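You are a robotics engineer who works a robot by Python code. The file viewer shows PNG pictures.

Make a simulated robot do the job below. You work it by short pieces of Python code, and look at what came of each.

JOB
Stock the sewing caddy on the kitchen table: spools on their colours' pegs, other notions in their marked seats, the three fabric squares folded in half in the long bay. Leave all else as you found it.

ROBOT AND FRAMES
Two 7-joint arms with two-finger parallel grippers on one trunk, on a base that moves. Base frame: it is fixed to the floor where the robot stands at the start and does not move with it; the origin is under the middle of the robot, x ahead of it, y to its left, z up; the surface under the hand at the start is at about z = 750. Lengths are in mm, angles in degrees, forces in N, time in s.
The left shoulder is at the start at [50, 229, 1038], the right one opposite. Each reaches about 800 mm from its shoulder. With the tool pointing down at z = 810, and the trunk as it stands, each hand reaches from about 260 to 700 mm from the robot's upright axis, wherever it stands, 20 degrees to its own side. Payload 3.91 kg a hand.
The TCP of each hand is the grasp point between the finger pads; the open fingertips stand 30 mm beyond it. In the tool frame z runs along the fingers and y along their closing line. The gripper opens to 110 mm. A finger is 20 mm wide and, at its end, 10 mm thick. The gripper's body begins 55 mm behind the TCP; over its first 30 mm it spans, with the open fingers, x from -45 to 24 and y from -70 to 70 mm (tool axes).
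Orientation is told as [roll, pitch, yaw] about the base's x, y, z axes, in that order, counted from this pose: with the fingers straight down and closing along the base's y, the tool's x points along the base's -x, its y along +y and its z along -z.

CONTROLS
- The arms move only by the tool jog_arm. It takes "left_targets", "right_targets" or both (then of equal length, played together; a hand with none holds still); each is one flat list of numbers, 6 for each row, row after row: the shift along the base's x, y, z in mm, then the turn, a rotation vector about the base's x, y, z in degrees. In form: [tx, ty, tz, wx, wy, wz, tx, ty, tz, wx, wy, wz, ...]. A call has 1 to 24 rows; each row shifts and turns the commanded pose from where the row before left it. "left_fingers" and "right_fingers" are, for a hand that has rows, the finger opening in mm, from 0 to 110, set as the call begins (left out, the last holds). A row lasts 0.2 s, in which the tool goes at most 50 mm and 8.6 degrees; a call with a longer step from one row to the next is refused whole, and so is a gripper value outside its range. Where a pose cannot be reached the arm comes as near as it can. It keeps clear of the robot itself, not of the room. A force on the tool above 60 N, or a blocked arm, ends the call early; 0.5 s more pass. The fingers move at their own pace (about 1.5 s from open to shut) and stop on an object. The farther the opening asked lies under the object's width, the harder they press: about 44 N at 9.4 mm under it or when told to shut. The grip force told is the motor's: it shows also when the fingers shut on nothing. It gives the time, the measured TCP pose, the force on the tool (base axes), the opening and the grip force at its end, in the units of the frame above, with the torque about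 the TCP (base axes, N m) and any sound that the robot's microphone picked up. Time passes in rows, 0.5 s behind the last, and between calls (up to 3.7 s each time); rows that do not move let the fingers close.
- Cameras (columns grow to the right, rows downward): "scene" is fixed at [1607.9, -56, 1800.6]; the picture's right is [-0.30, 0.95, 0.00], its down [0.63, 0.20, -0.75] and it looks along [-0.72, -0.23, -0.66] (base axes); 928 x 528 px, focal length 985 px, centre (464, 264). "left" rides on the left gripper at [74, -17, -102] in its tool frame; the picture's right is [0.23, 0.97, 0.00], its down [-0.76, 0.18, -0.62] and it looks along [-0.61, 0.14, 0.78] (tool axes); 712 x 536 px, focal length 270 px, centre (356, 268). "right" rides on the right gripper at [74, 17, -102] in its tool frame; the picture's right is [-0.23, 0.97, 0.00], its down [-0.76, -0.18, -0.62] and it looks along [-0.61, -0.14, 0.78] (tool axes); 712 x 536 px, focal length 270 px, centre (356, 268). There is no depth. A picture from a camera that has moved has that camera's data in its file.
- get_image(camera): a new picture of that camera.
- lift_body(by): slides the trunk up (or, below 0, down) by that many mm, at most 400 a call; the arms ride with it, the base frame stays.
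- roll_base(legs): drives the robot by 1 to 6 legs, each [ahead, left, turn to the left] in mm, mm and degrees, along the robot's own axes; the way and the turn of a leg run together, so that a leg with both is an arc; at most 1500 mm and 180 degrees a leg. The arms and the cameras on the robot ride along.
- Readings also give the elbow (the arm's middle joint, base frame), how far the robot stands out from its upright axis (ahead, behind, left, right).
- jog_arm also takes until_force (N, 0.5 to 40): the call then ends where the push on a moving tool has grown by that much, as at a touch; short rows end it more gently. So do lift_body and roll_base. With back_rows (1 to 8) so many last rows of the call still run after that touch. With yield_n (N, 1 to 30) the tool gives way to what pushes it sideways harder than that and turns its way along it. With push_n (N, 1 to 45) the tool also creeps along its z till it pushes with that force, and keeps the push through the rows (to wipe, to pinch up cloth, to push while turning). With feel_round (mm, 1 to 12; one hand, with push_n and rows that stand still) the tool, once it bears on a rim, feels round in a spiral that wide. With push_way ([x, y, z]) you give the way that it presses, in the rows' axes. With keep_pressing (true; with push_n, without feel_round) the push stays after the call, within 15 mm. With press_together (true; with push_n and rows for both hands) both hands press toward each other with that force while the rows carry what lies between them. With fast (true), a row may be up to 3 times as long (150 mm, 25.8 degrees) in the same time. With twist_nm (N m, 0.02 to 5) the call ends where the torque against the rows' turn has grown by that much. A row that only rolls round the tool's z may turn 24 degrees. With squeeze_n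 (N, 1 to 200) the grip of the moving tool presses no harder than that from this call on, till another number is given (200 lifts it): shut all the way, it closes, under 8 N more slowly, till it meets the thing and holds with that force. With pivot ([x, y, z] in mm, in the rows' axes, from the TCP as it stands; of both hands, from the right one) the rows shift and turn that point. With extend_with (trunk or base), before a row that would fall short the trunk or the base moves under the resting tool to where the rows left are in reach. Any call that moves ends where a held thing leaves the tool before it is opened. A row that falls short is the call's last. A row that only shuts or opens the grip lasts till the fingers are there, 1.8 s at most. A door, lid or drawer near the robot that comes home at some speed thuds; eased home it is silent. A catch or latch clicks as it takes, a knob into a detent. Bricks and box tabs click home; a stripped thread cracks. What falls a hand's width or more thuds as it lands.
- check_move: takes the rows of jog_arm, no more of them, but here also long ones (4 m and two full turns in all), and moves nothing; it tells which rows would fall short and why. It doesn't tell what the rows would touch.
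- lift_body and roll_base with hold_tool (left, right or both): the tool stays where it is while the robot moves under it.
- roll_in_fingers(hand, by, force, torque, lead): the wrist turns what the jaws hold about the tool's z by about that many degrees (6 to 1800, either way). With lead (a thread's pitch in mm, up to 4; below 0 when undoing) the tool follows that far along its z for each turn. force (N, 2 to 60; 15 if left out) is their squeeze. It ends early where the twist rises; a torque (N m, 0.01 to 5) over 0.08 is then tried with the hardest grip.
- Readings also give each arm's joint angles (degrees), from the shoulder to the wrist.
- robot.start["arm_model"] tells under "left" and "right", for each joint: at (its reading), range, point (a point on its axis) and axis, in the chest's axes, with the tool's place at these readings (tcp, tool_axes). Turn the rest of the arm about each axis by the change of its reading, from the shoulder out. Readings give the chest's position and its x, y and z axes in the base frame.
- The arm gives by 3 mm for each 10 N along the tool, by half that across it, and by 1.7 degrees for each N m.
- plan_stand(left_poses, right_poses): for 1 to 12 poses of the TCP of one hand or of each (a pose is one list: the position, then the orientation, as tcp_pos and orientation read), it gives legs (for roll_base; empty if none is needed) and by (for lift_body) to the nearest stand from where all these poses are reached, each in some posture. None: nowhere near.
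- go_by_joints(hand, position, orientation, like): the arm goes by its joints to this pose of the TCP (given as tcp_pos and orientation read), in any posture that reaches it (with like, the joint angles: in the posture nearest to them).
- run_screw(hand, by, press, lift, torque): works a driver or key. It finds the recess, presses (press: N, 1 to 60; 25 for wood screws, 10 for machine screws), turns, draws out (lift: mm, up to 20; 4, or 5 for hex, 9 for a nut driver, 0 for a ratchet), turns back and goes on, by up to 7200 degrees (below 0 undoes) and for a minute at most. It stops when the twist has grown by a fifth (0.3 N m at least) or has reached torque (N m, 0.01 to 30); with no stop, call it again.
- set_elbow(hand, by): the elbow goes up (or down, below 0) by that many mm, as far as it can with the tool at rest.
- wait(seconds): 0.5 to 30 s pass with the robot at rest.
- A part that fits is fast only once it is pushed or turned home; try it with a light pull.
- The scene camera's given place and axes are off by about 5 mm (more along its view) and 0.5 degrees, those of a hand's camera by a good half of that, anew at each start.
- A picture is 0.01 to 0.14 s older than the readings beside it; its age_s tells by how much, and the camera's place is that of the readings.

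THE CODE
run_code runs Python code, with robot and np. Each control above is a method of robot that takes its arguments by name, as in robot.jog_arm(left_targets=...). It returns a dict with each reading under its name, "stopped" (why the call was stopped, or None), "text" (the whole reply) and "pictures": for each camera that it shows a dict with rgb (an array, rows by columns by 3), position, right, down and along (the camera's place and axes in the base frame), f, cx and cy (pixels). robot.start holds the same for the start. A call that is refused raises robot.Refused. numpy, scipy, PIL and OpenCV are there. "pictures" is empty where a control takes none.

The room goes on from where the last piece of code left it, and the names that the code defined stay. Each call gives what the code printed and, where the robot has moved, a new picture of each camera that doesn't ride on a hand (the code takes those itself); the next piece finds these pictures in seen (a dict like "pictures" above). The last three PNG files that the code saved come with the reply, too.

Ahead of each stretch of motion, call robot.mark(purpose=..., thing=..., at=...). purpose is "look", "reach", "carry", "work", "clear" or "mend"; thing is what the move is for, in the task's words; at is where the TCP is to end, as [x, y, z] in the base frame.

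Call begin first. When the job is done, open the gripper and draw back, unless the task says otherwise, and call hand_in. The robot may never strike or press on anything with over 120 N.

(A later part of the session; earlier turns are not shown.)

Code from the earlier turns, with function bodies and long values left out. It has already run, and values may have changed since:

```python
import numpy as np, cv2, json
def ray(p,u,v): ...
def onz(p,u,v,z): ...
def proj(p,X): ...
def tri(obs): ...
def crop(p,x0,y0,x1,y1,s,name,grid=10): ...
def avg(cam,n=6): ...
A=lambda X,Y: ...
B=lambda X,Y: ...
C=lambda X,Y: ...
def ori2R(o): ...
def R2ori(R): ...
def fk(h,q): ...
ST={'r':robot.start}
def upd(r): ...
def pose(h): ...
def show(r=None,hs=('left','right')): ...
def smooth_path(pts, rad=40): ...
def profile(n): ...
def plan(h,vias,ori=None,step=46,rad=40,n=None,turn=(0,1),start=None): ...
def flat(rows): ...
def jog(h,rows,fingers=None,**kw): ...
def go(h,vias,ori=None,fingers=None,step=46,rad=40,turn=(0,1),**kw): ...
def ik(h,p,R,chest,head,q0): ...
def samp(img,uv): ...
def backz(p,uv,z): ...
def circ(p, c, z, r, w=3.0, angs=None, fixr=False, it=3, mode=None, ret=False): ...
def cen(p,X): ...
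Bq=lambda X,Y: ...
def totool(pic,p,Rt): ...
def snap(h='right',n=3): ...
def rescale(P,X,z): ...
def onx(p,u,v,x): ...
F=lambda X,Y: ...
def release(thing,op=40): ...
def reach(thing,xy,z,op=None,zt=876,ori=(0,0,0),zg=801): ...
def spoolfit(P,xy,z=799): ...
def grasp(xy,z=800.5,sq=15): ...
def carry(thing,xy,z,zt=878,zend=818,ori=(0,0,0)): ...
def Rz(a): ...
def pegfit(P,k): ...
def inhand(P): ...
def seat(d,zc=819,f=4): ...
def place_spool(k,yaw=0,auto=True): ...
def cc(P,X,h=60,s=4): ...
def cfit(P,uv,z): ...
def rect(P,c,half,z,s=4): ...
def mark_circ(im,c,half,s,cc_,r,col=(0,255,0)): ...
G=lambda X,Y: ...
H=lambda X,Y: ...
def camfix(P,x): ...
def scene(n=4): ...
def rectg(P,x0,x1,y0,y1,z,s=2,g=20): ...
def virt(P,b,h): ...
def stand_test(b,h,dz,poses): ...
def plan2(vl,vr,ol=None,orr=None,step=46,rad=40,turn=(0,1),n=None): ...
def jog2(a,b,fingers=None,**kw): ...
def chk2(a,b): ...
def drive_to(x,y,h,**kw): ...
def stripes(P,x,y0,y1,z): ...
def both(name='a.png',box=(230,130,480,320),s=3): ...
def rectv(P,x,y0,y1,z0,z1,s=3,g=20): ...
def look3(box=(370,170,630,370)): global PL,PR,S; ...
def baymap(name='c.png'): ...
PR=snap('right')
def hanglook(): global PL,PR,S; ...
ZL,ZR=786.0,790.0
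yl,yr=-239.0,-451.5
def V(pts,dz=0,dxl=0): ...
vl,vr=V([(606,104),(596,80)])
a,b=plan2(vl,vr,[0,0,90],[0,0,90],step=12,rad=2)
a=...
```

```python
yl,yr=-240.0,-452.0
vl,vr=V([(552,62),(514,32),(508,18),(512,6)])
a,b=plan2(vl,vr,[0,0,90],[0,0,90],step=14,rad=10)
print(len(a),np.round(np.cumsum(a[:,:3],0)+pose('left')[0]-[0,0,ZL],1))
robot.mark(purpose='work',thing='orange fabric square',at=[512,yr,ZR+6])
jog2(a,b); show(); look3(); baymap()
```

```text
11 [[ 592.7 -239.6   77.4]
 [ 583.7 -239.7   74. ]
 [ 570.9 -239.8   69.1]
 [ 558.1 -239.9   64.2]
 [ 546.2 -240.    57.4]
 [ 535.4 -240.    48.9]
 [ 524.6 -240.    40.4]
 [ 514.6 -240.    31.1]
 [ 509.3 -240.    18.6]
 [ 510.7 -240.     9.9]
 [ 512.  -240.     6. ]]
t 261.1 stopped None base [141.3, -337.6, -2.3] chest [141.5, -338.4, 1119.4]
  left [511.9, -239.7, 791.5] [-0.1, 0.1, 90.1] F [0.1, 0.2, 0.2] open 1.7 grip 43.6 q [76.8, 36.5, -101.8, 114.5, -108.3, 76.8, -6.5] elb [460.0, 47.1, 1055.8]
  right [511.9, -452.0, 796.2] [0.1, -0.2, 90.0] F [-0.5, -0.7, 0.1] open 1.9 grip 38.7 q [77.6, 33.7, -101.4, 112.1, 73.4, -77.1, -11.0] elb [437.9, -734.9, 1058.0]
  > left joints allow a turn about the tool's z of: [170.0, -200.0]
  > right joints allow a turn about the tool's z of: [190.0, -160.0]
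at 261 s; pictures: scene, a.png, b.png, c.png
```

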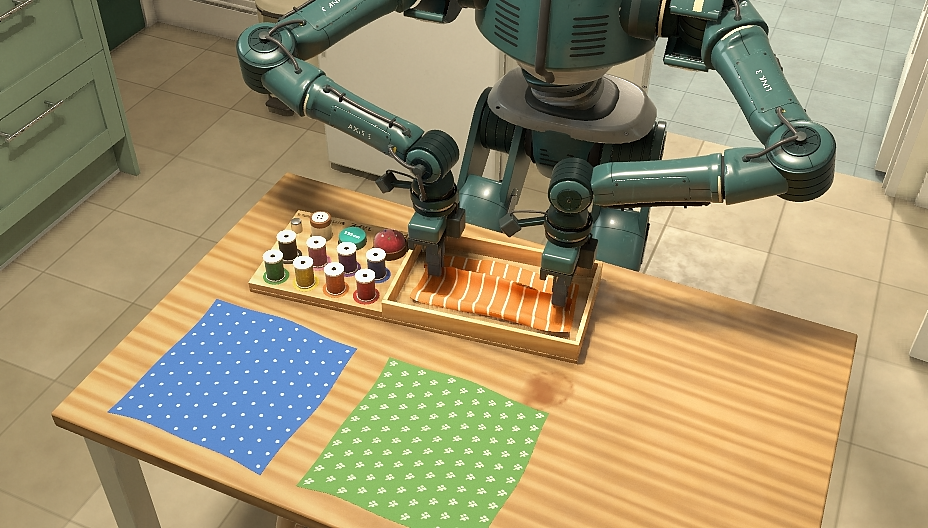

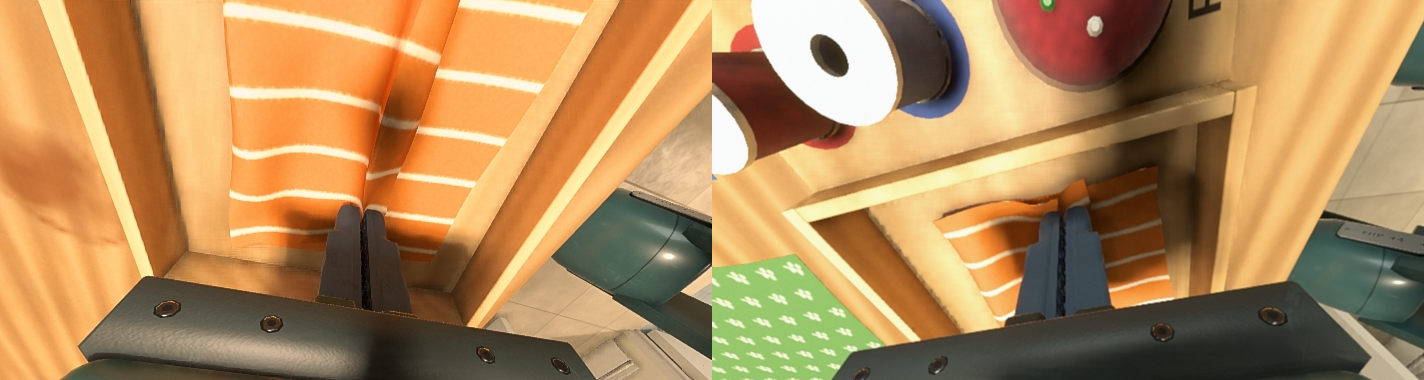

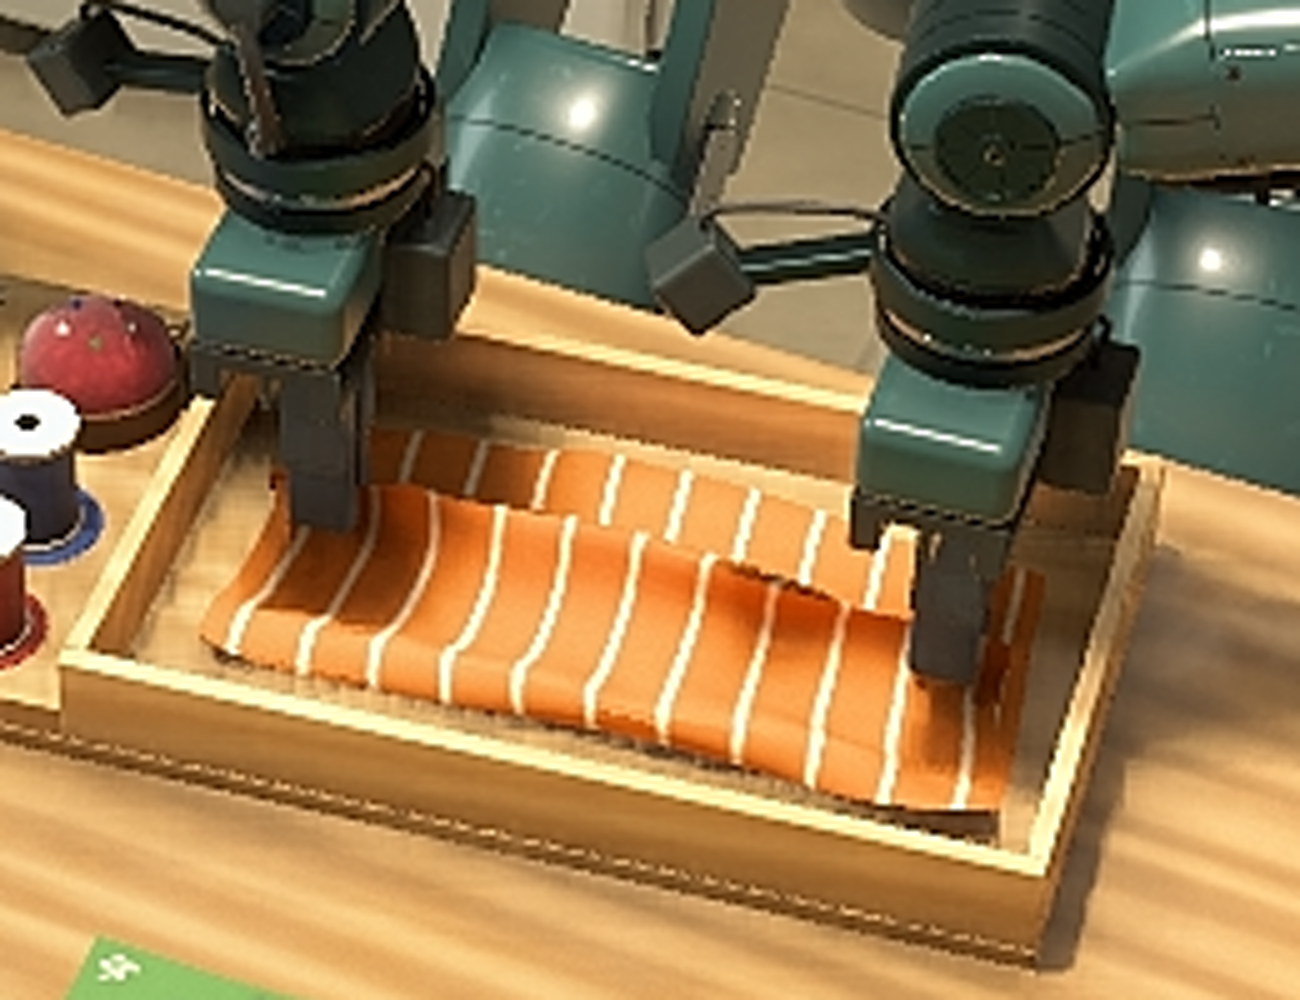

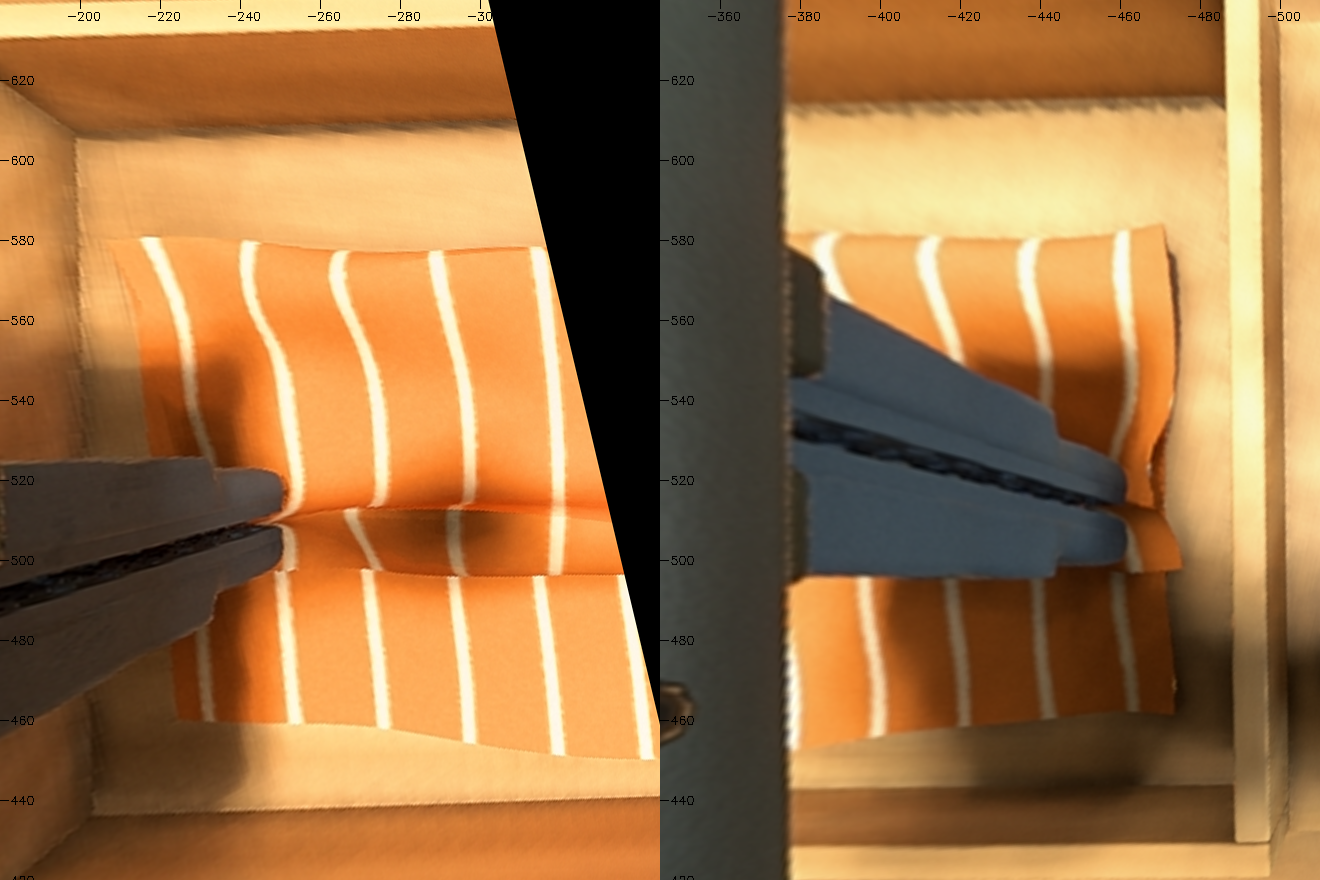

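```python
robot.mark(purpose='clear',thing='orange fabric square',at=[495,yr,ZR+55])
a=np.array([[-10,0,0,0,0,0],[-7,0,0,0,0,0],[0,0,0,0,0,0],[0,0,6,0,0,0],[0,0,16,0,0,0],[0,0,18,0,0,0],[0,0,9,0,0,0]],float)
jog2(a,a,fingers=40); show(); look3(); baymap()
```

```text
t 263.0 stopped None base [141.3, -337.6, -2.3] chest [141.6, -338.4, 1119.8]
  left [495.5, -239.4, 840.8] [0.0, 0.1, 90.1] F [-0.1, 0.2, 0.1] open 39.6 grip 0.1 q [81.0, 38.4, -98.2, 121.5, -103.4, 81.9, -3.2] elb [458.9, 56.0, 1076.9]
  right [495.2, -451.7, 845.1] [0.2, -0.3, 89.9] F [-0.6, -0.7, -0.2] open 39.8 grip 0.0 q [82.6, 35.6, -98.7, 119.0, 78.5, -81.4, -7.6] elb [437.2, -744.0, 1082.8]
  > left joints allow a turn about the tool's z of: [170.0, -180.0]
  > right joints allow a turn about the tool's z of: [180.0, -160.0]
at 263 s; pictures: scene, a.png, b.png, c.png
```

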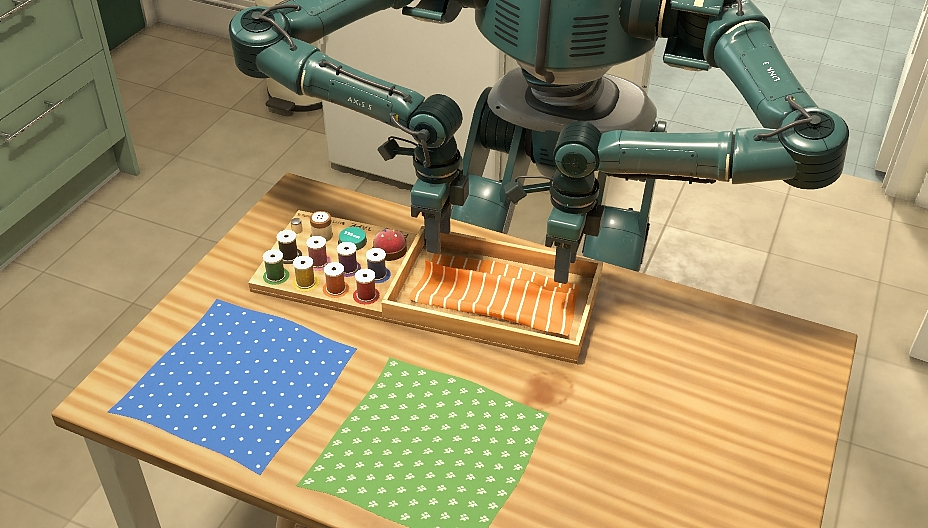

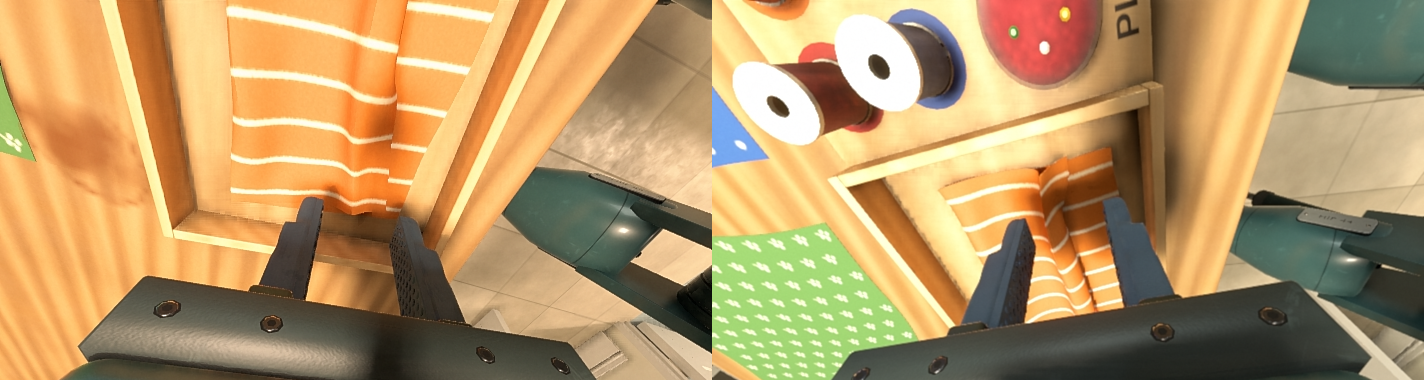

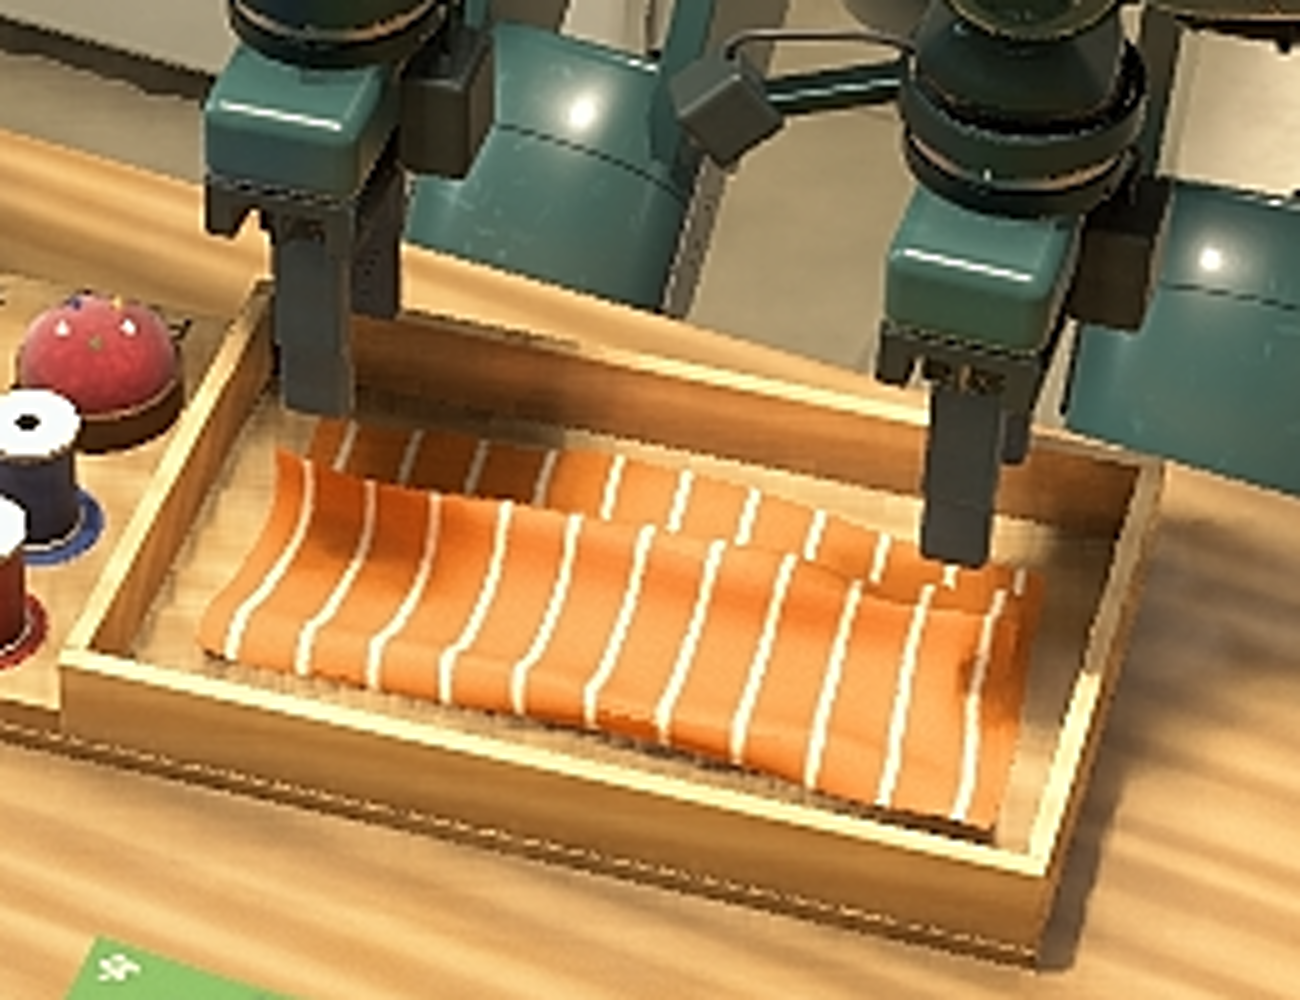

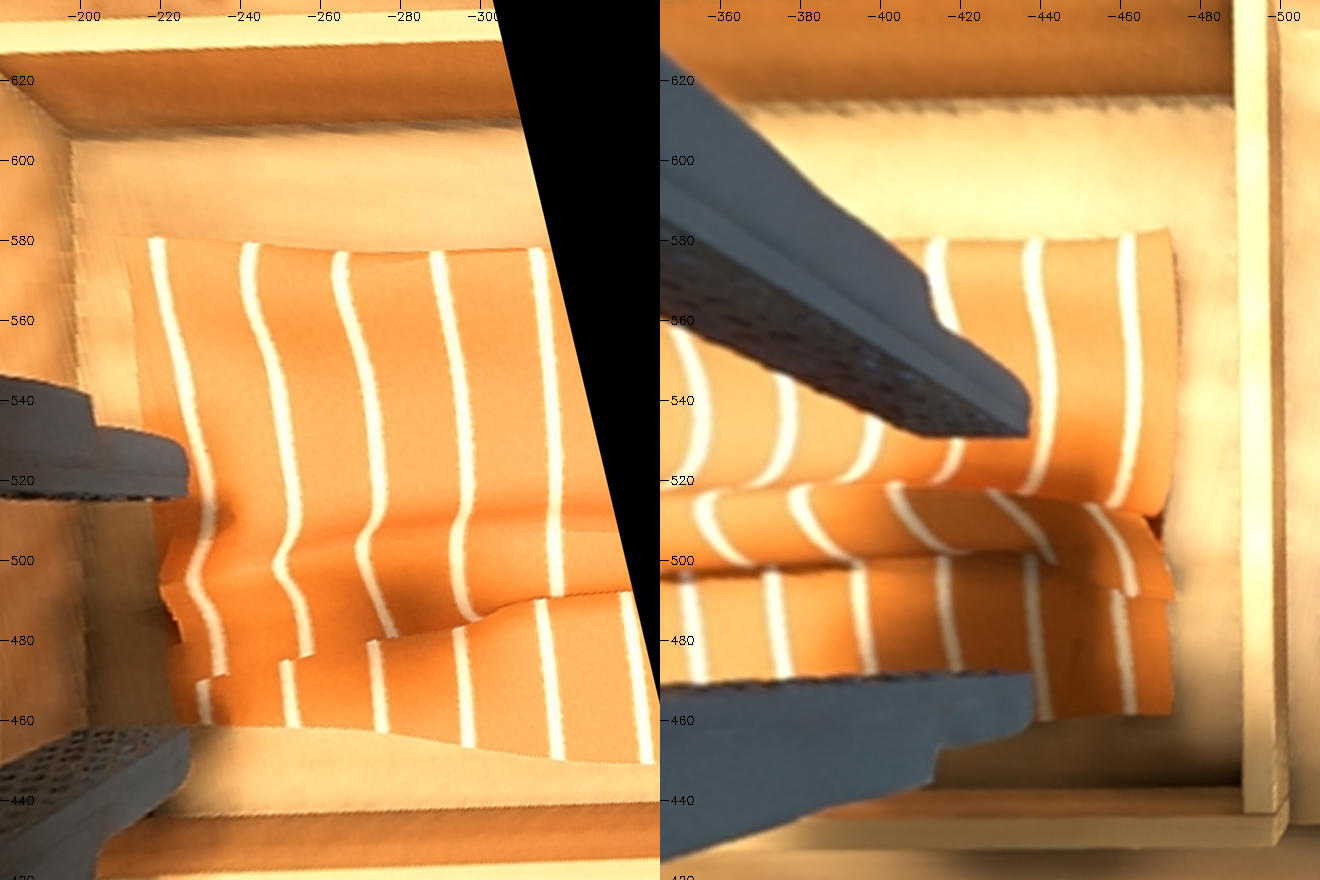

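```python
robot.mark(purpose='mend',thing='orange fabric square',at=[515,-415,ZR+13])
r=go('right',[[515,-415,ZR+42],[515,-415,ZR+13]],[0,0,90],None,step=25,rad=12)
jog('right',np.zeros((1,6)),fingers=0)
show(hs=('right',)); look3(); baymap()
```

```text
t 265.1 stopped None base [141.3, -337.6, -2.3] chest [141.5, -338.4, 1119.8]
  right [514.5, -414.8, 802.8] [-0.4, 0.3, 90.0] F [-0.5, -1.0, -0.1] open 1.7 grip 43.9 q [78.1, 26.8, -100.6, 109.1, 74.0, -78.9, -7.3] elb [456.1, -701.9, 1057.1]
  > right joints allow a turn about the tool's z of: [200.0, -160.0]
at 265 s; pictures: scene, a.png, b.png, c.png
```

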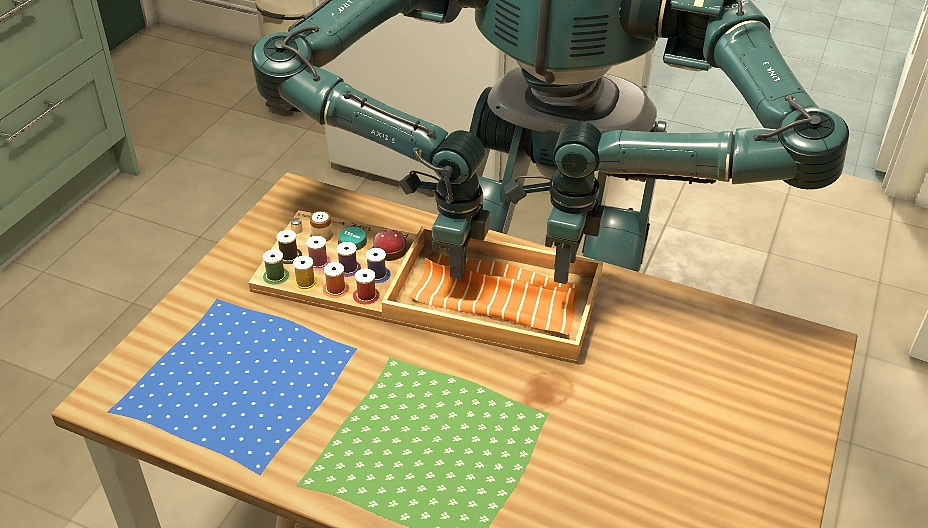

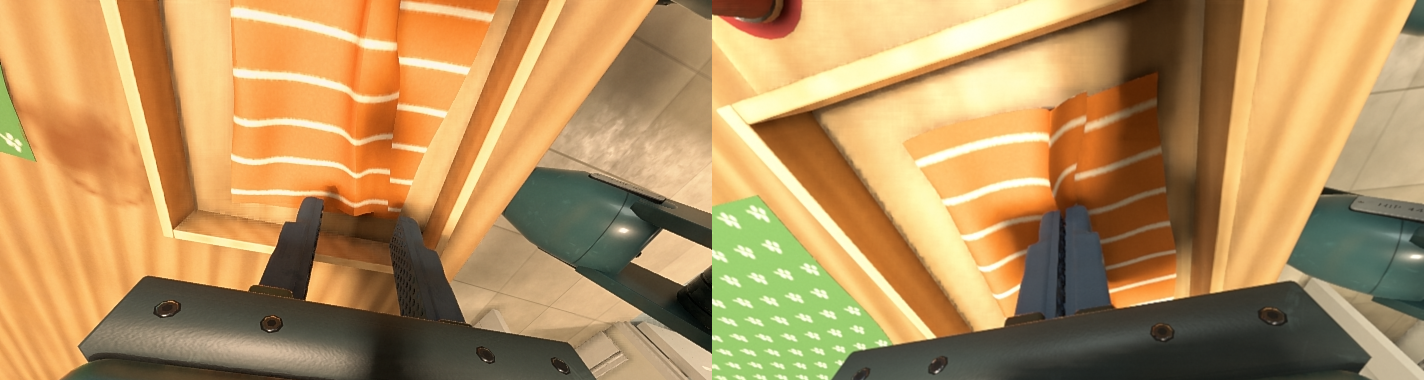

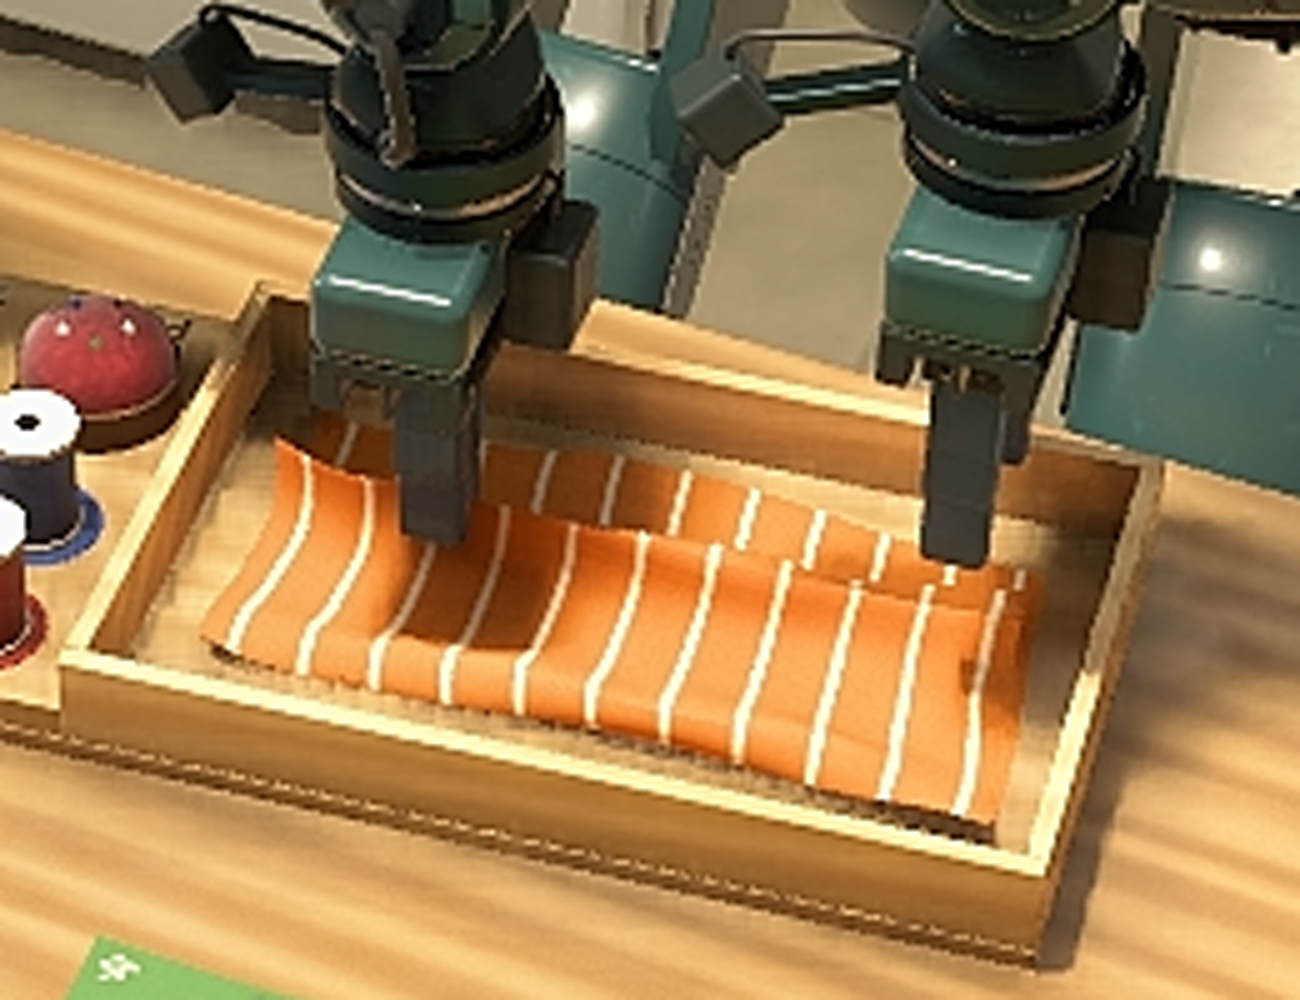

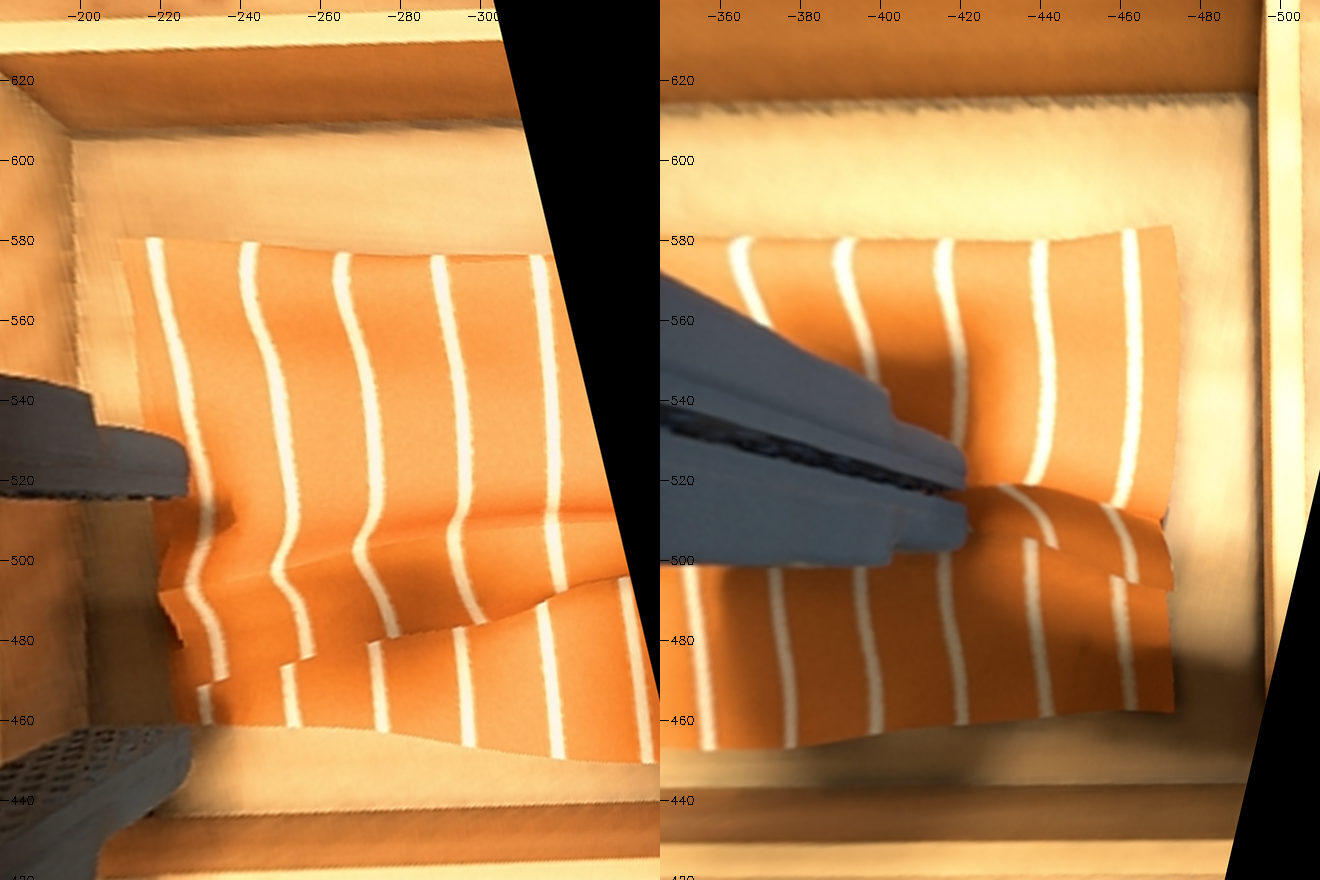

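```python
robot.mark(purpose='mend',thing='orange fabric square',at=[506,-415,ZR+3.5])
rows=np.array([[-4,0,3],[-7,0,4],[-6,0,2],[-1,0,0],[3,0,-5],[4,0,-7],[2.5,0,-4],[0,0,-2.3]],float)
jog('right',np.hstack([rows,np.zeros((len(rows),3))]))
show(hs=('right',)); look3(); baymap(); crop(PR,200,60,500,310,4,'a.png',0)
```

```text
t 267.0 stopped None base [141.3, -337.6, -2.3] chest [141.5, -338.4, 1119.8]
  right [506.5, -414.9, 793.6] [-0.5, 0.3, 90.0] F [-0.5, -0.7, 0.0] open 1.7 grip 44.1 q [76.8, 26.9, -101.3, 110.0, 72.2, -78.5, -6.1] elb [454.9, -703.1, 1051.0]
  > right joints allow a turn about the tool's z of: [200.0, -170.0]
at 267 s; pictures: scene, b.png, c.png, a.png
```

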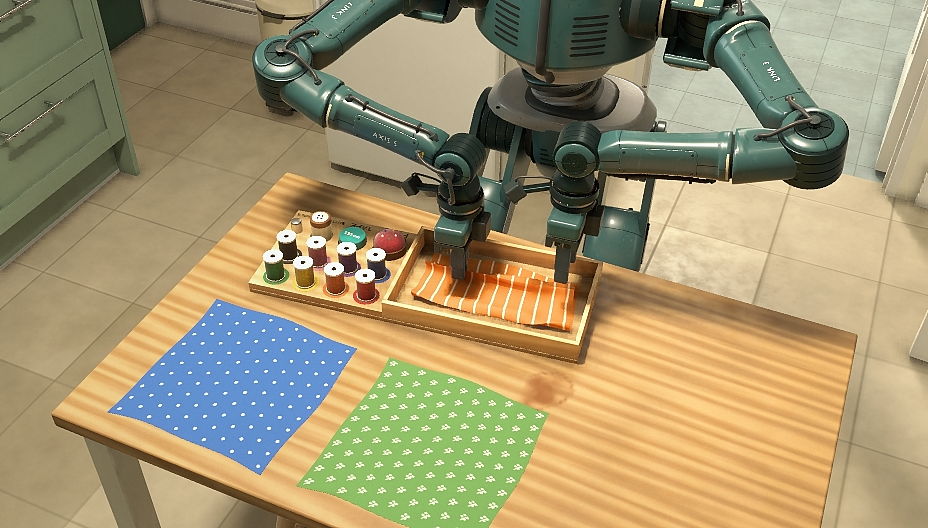

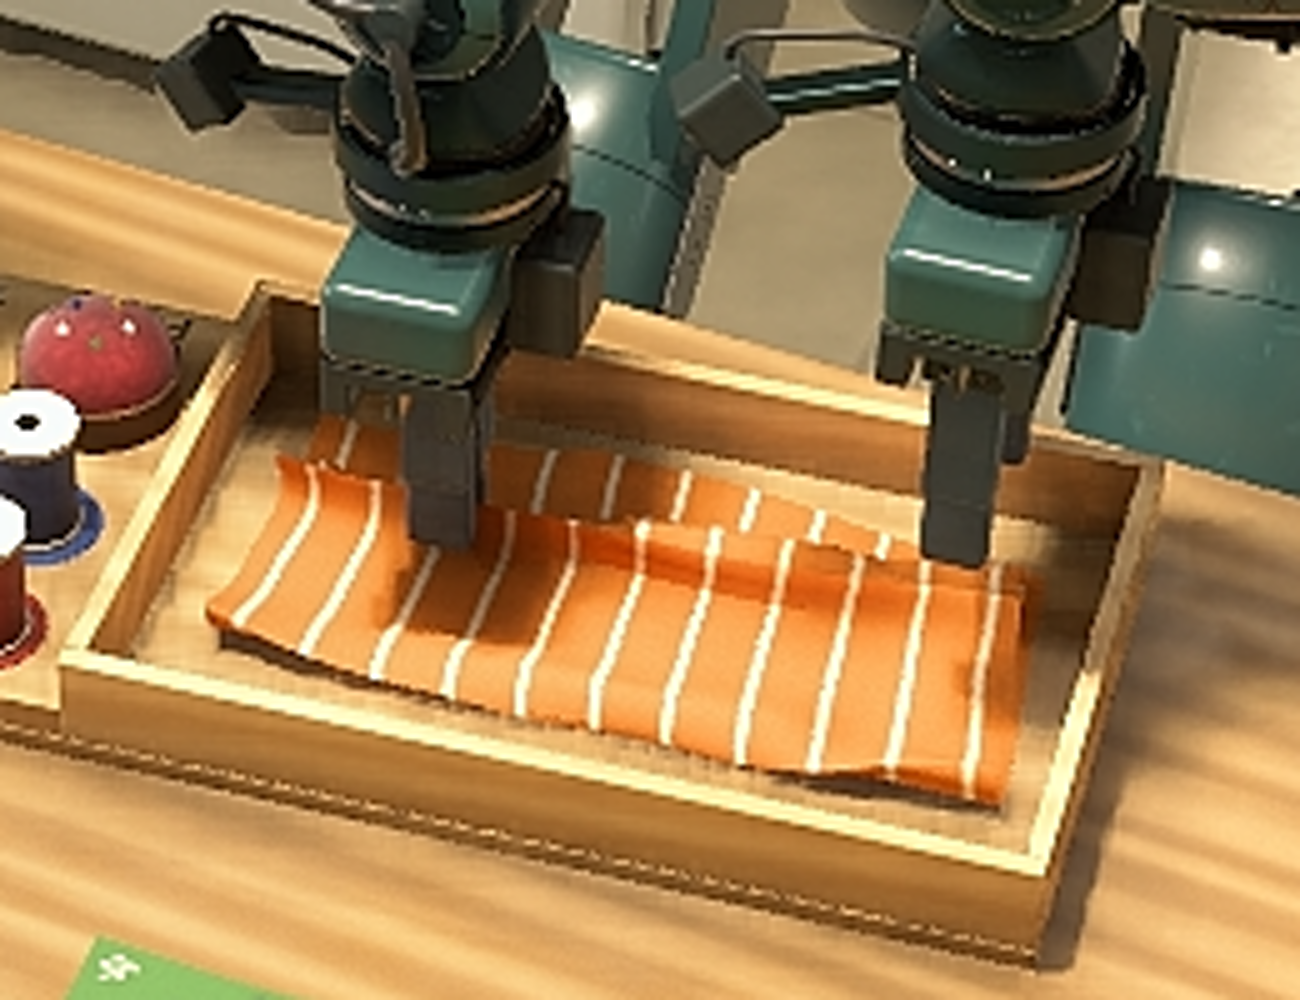

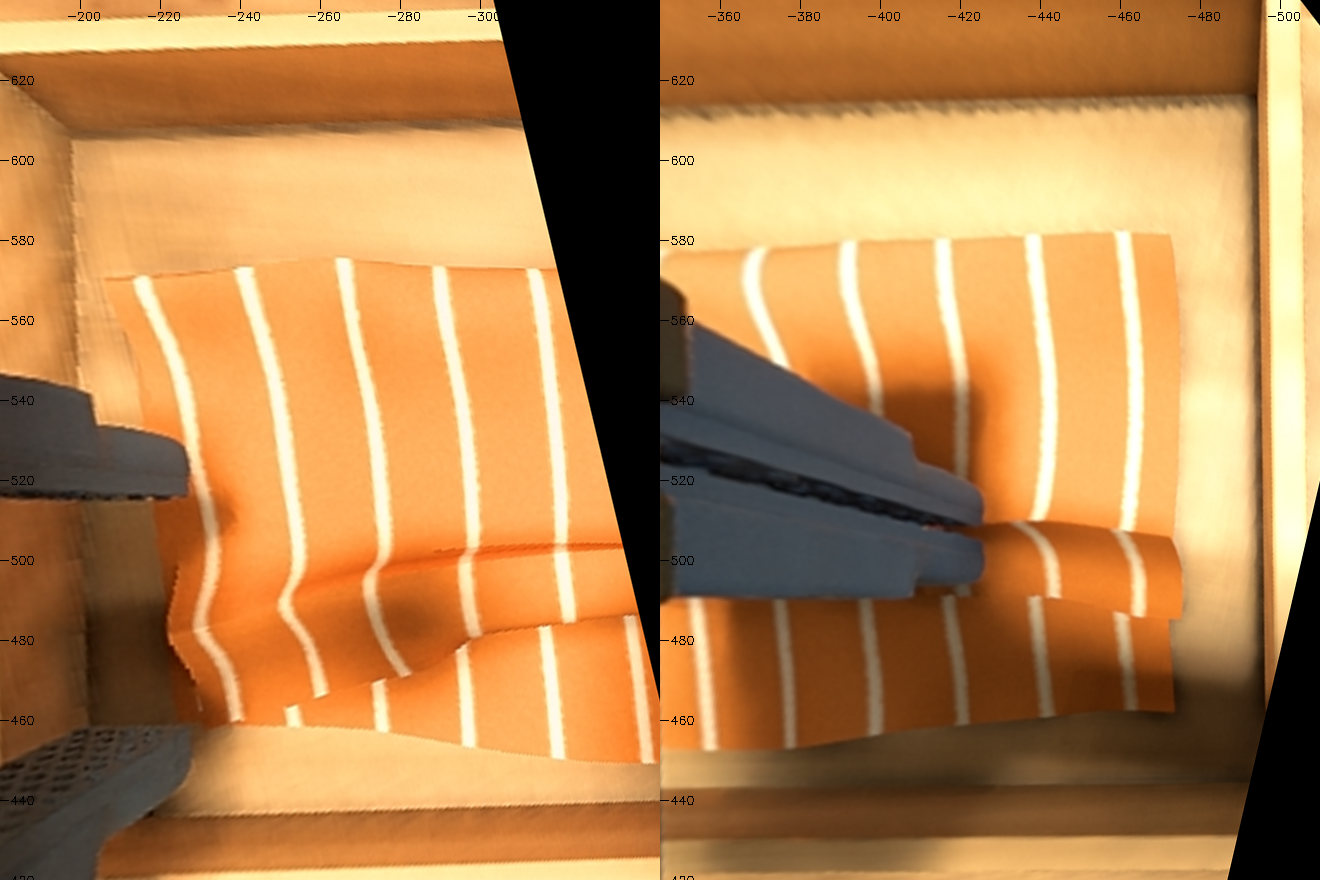

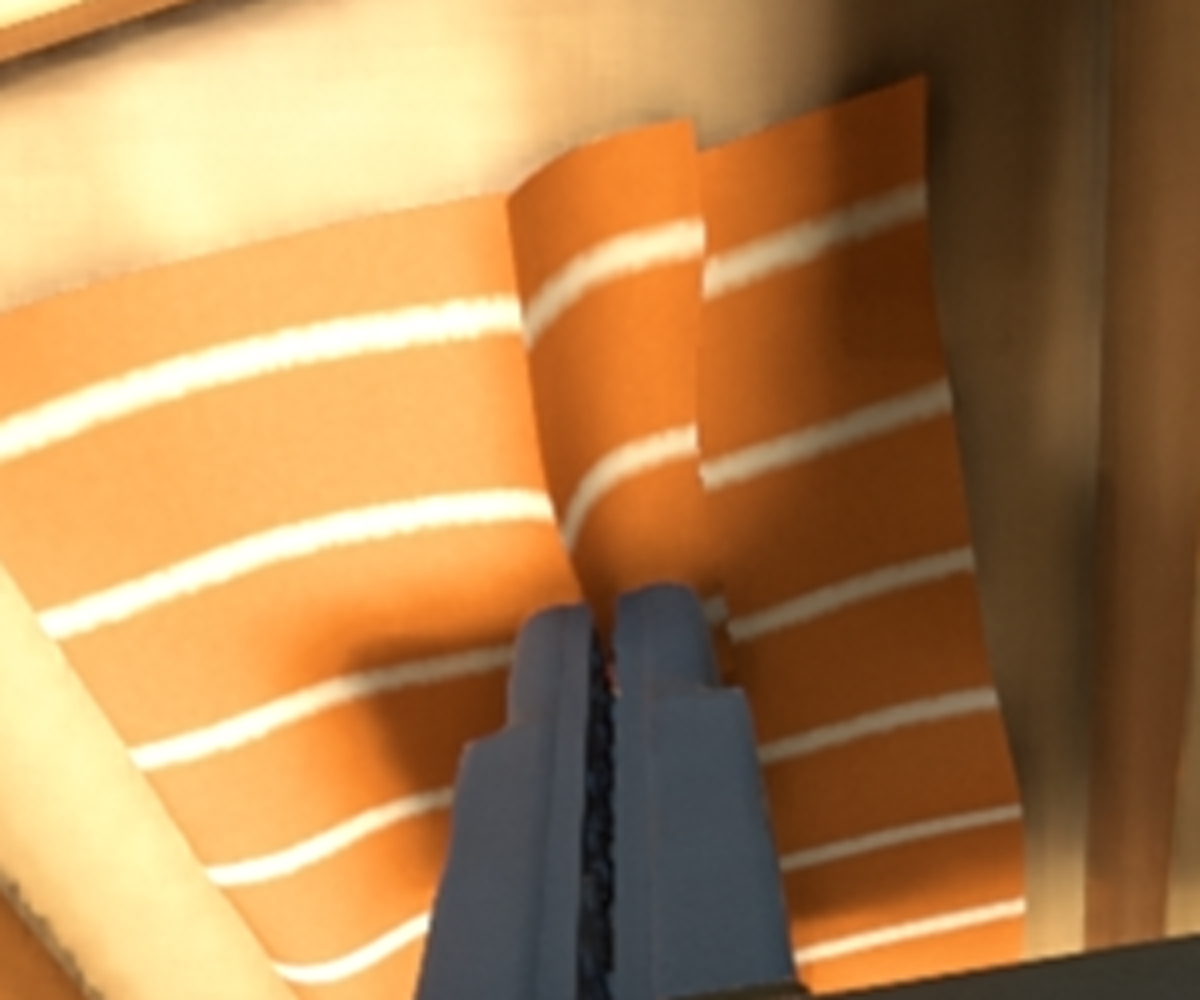

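```python
robot.mark(purpose='clear',thing='orange fabric square',at=[487,-415,ZR+50])
jog('right',np.array([[0,0,-1.2,0,0,0]]))
print(ST['r']['right_tcp_pos'],ST['r']['right_ft_force'])
rows=np.array([[-10,0,0],[-7,0,0],[-2,0,0],[0,0,0],[0,0,6],[0,0,14],[0,0,16],[0,0,9]],float)
jog('right',np.hstack([rows,np.zeros((len(rows),3))]),fingers=40)
show(hs=('right',)); look3(); baymap(); crop(PR,200,60,500,310,4,'a.png',0)
```

```text
[506.3, -415.0, 792.7] [-0.3, -1.0, 0.1]
t 269.8 stopped None base [141.3, -337.6, -2.3] chest [141.5, -338.4, 1119.4]
  right [486.9, -415.2, 837.3] [-0.4, 0.3, 90.0] F [-0.3, -0.8, -0.2] open 39.6 grip 0.1 q [81.2, 28.4, -98.8, 117.2, 76.6, -82.3, -1.9] elb [455.8, -709.9, 1073.2]
  > right joints allow a turn about the tool's z of: [190.0, -170.0]
at 270 s; pictures: scene, b.png, c.png, a.png
```

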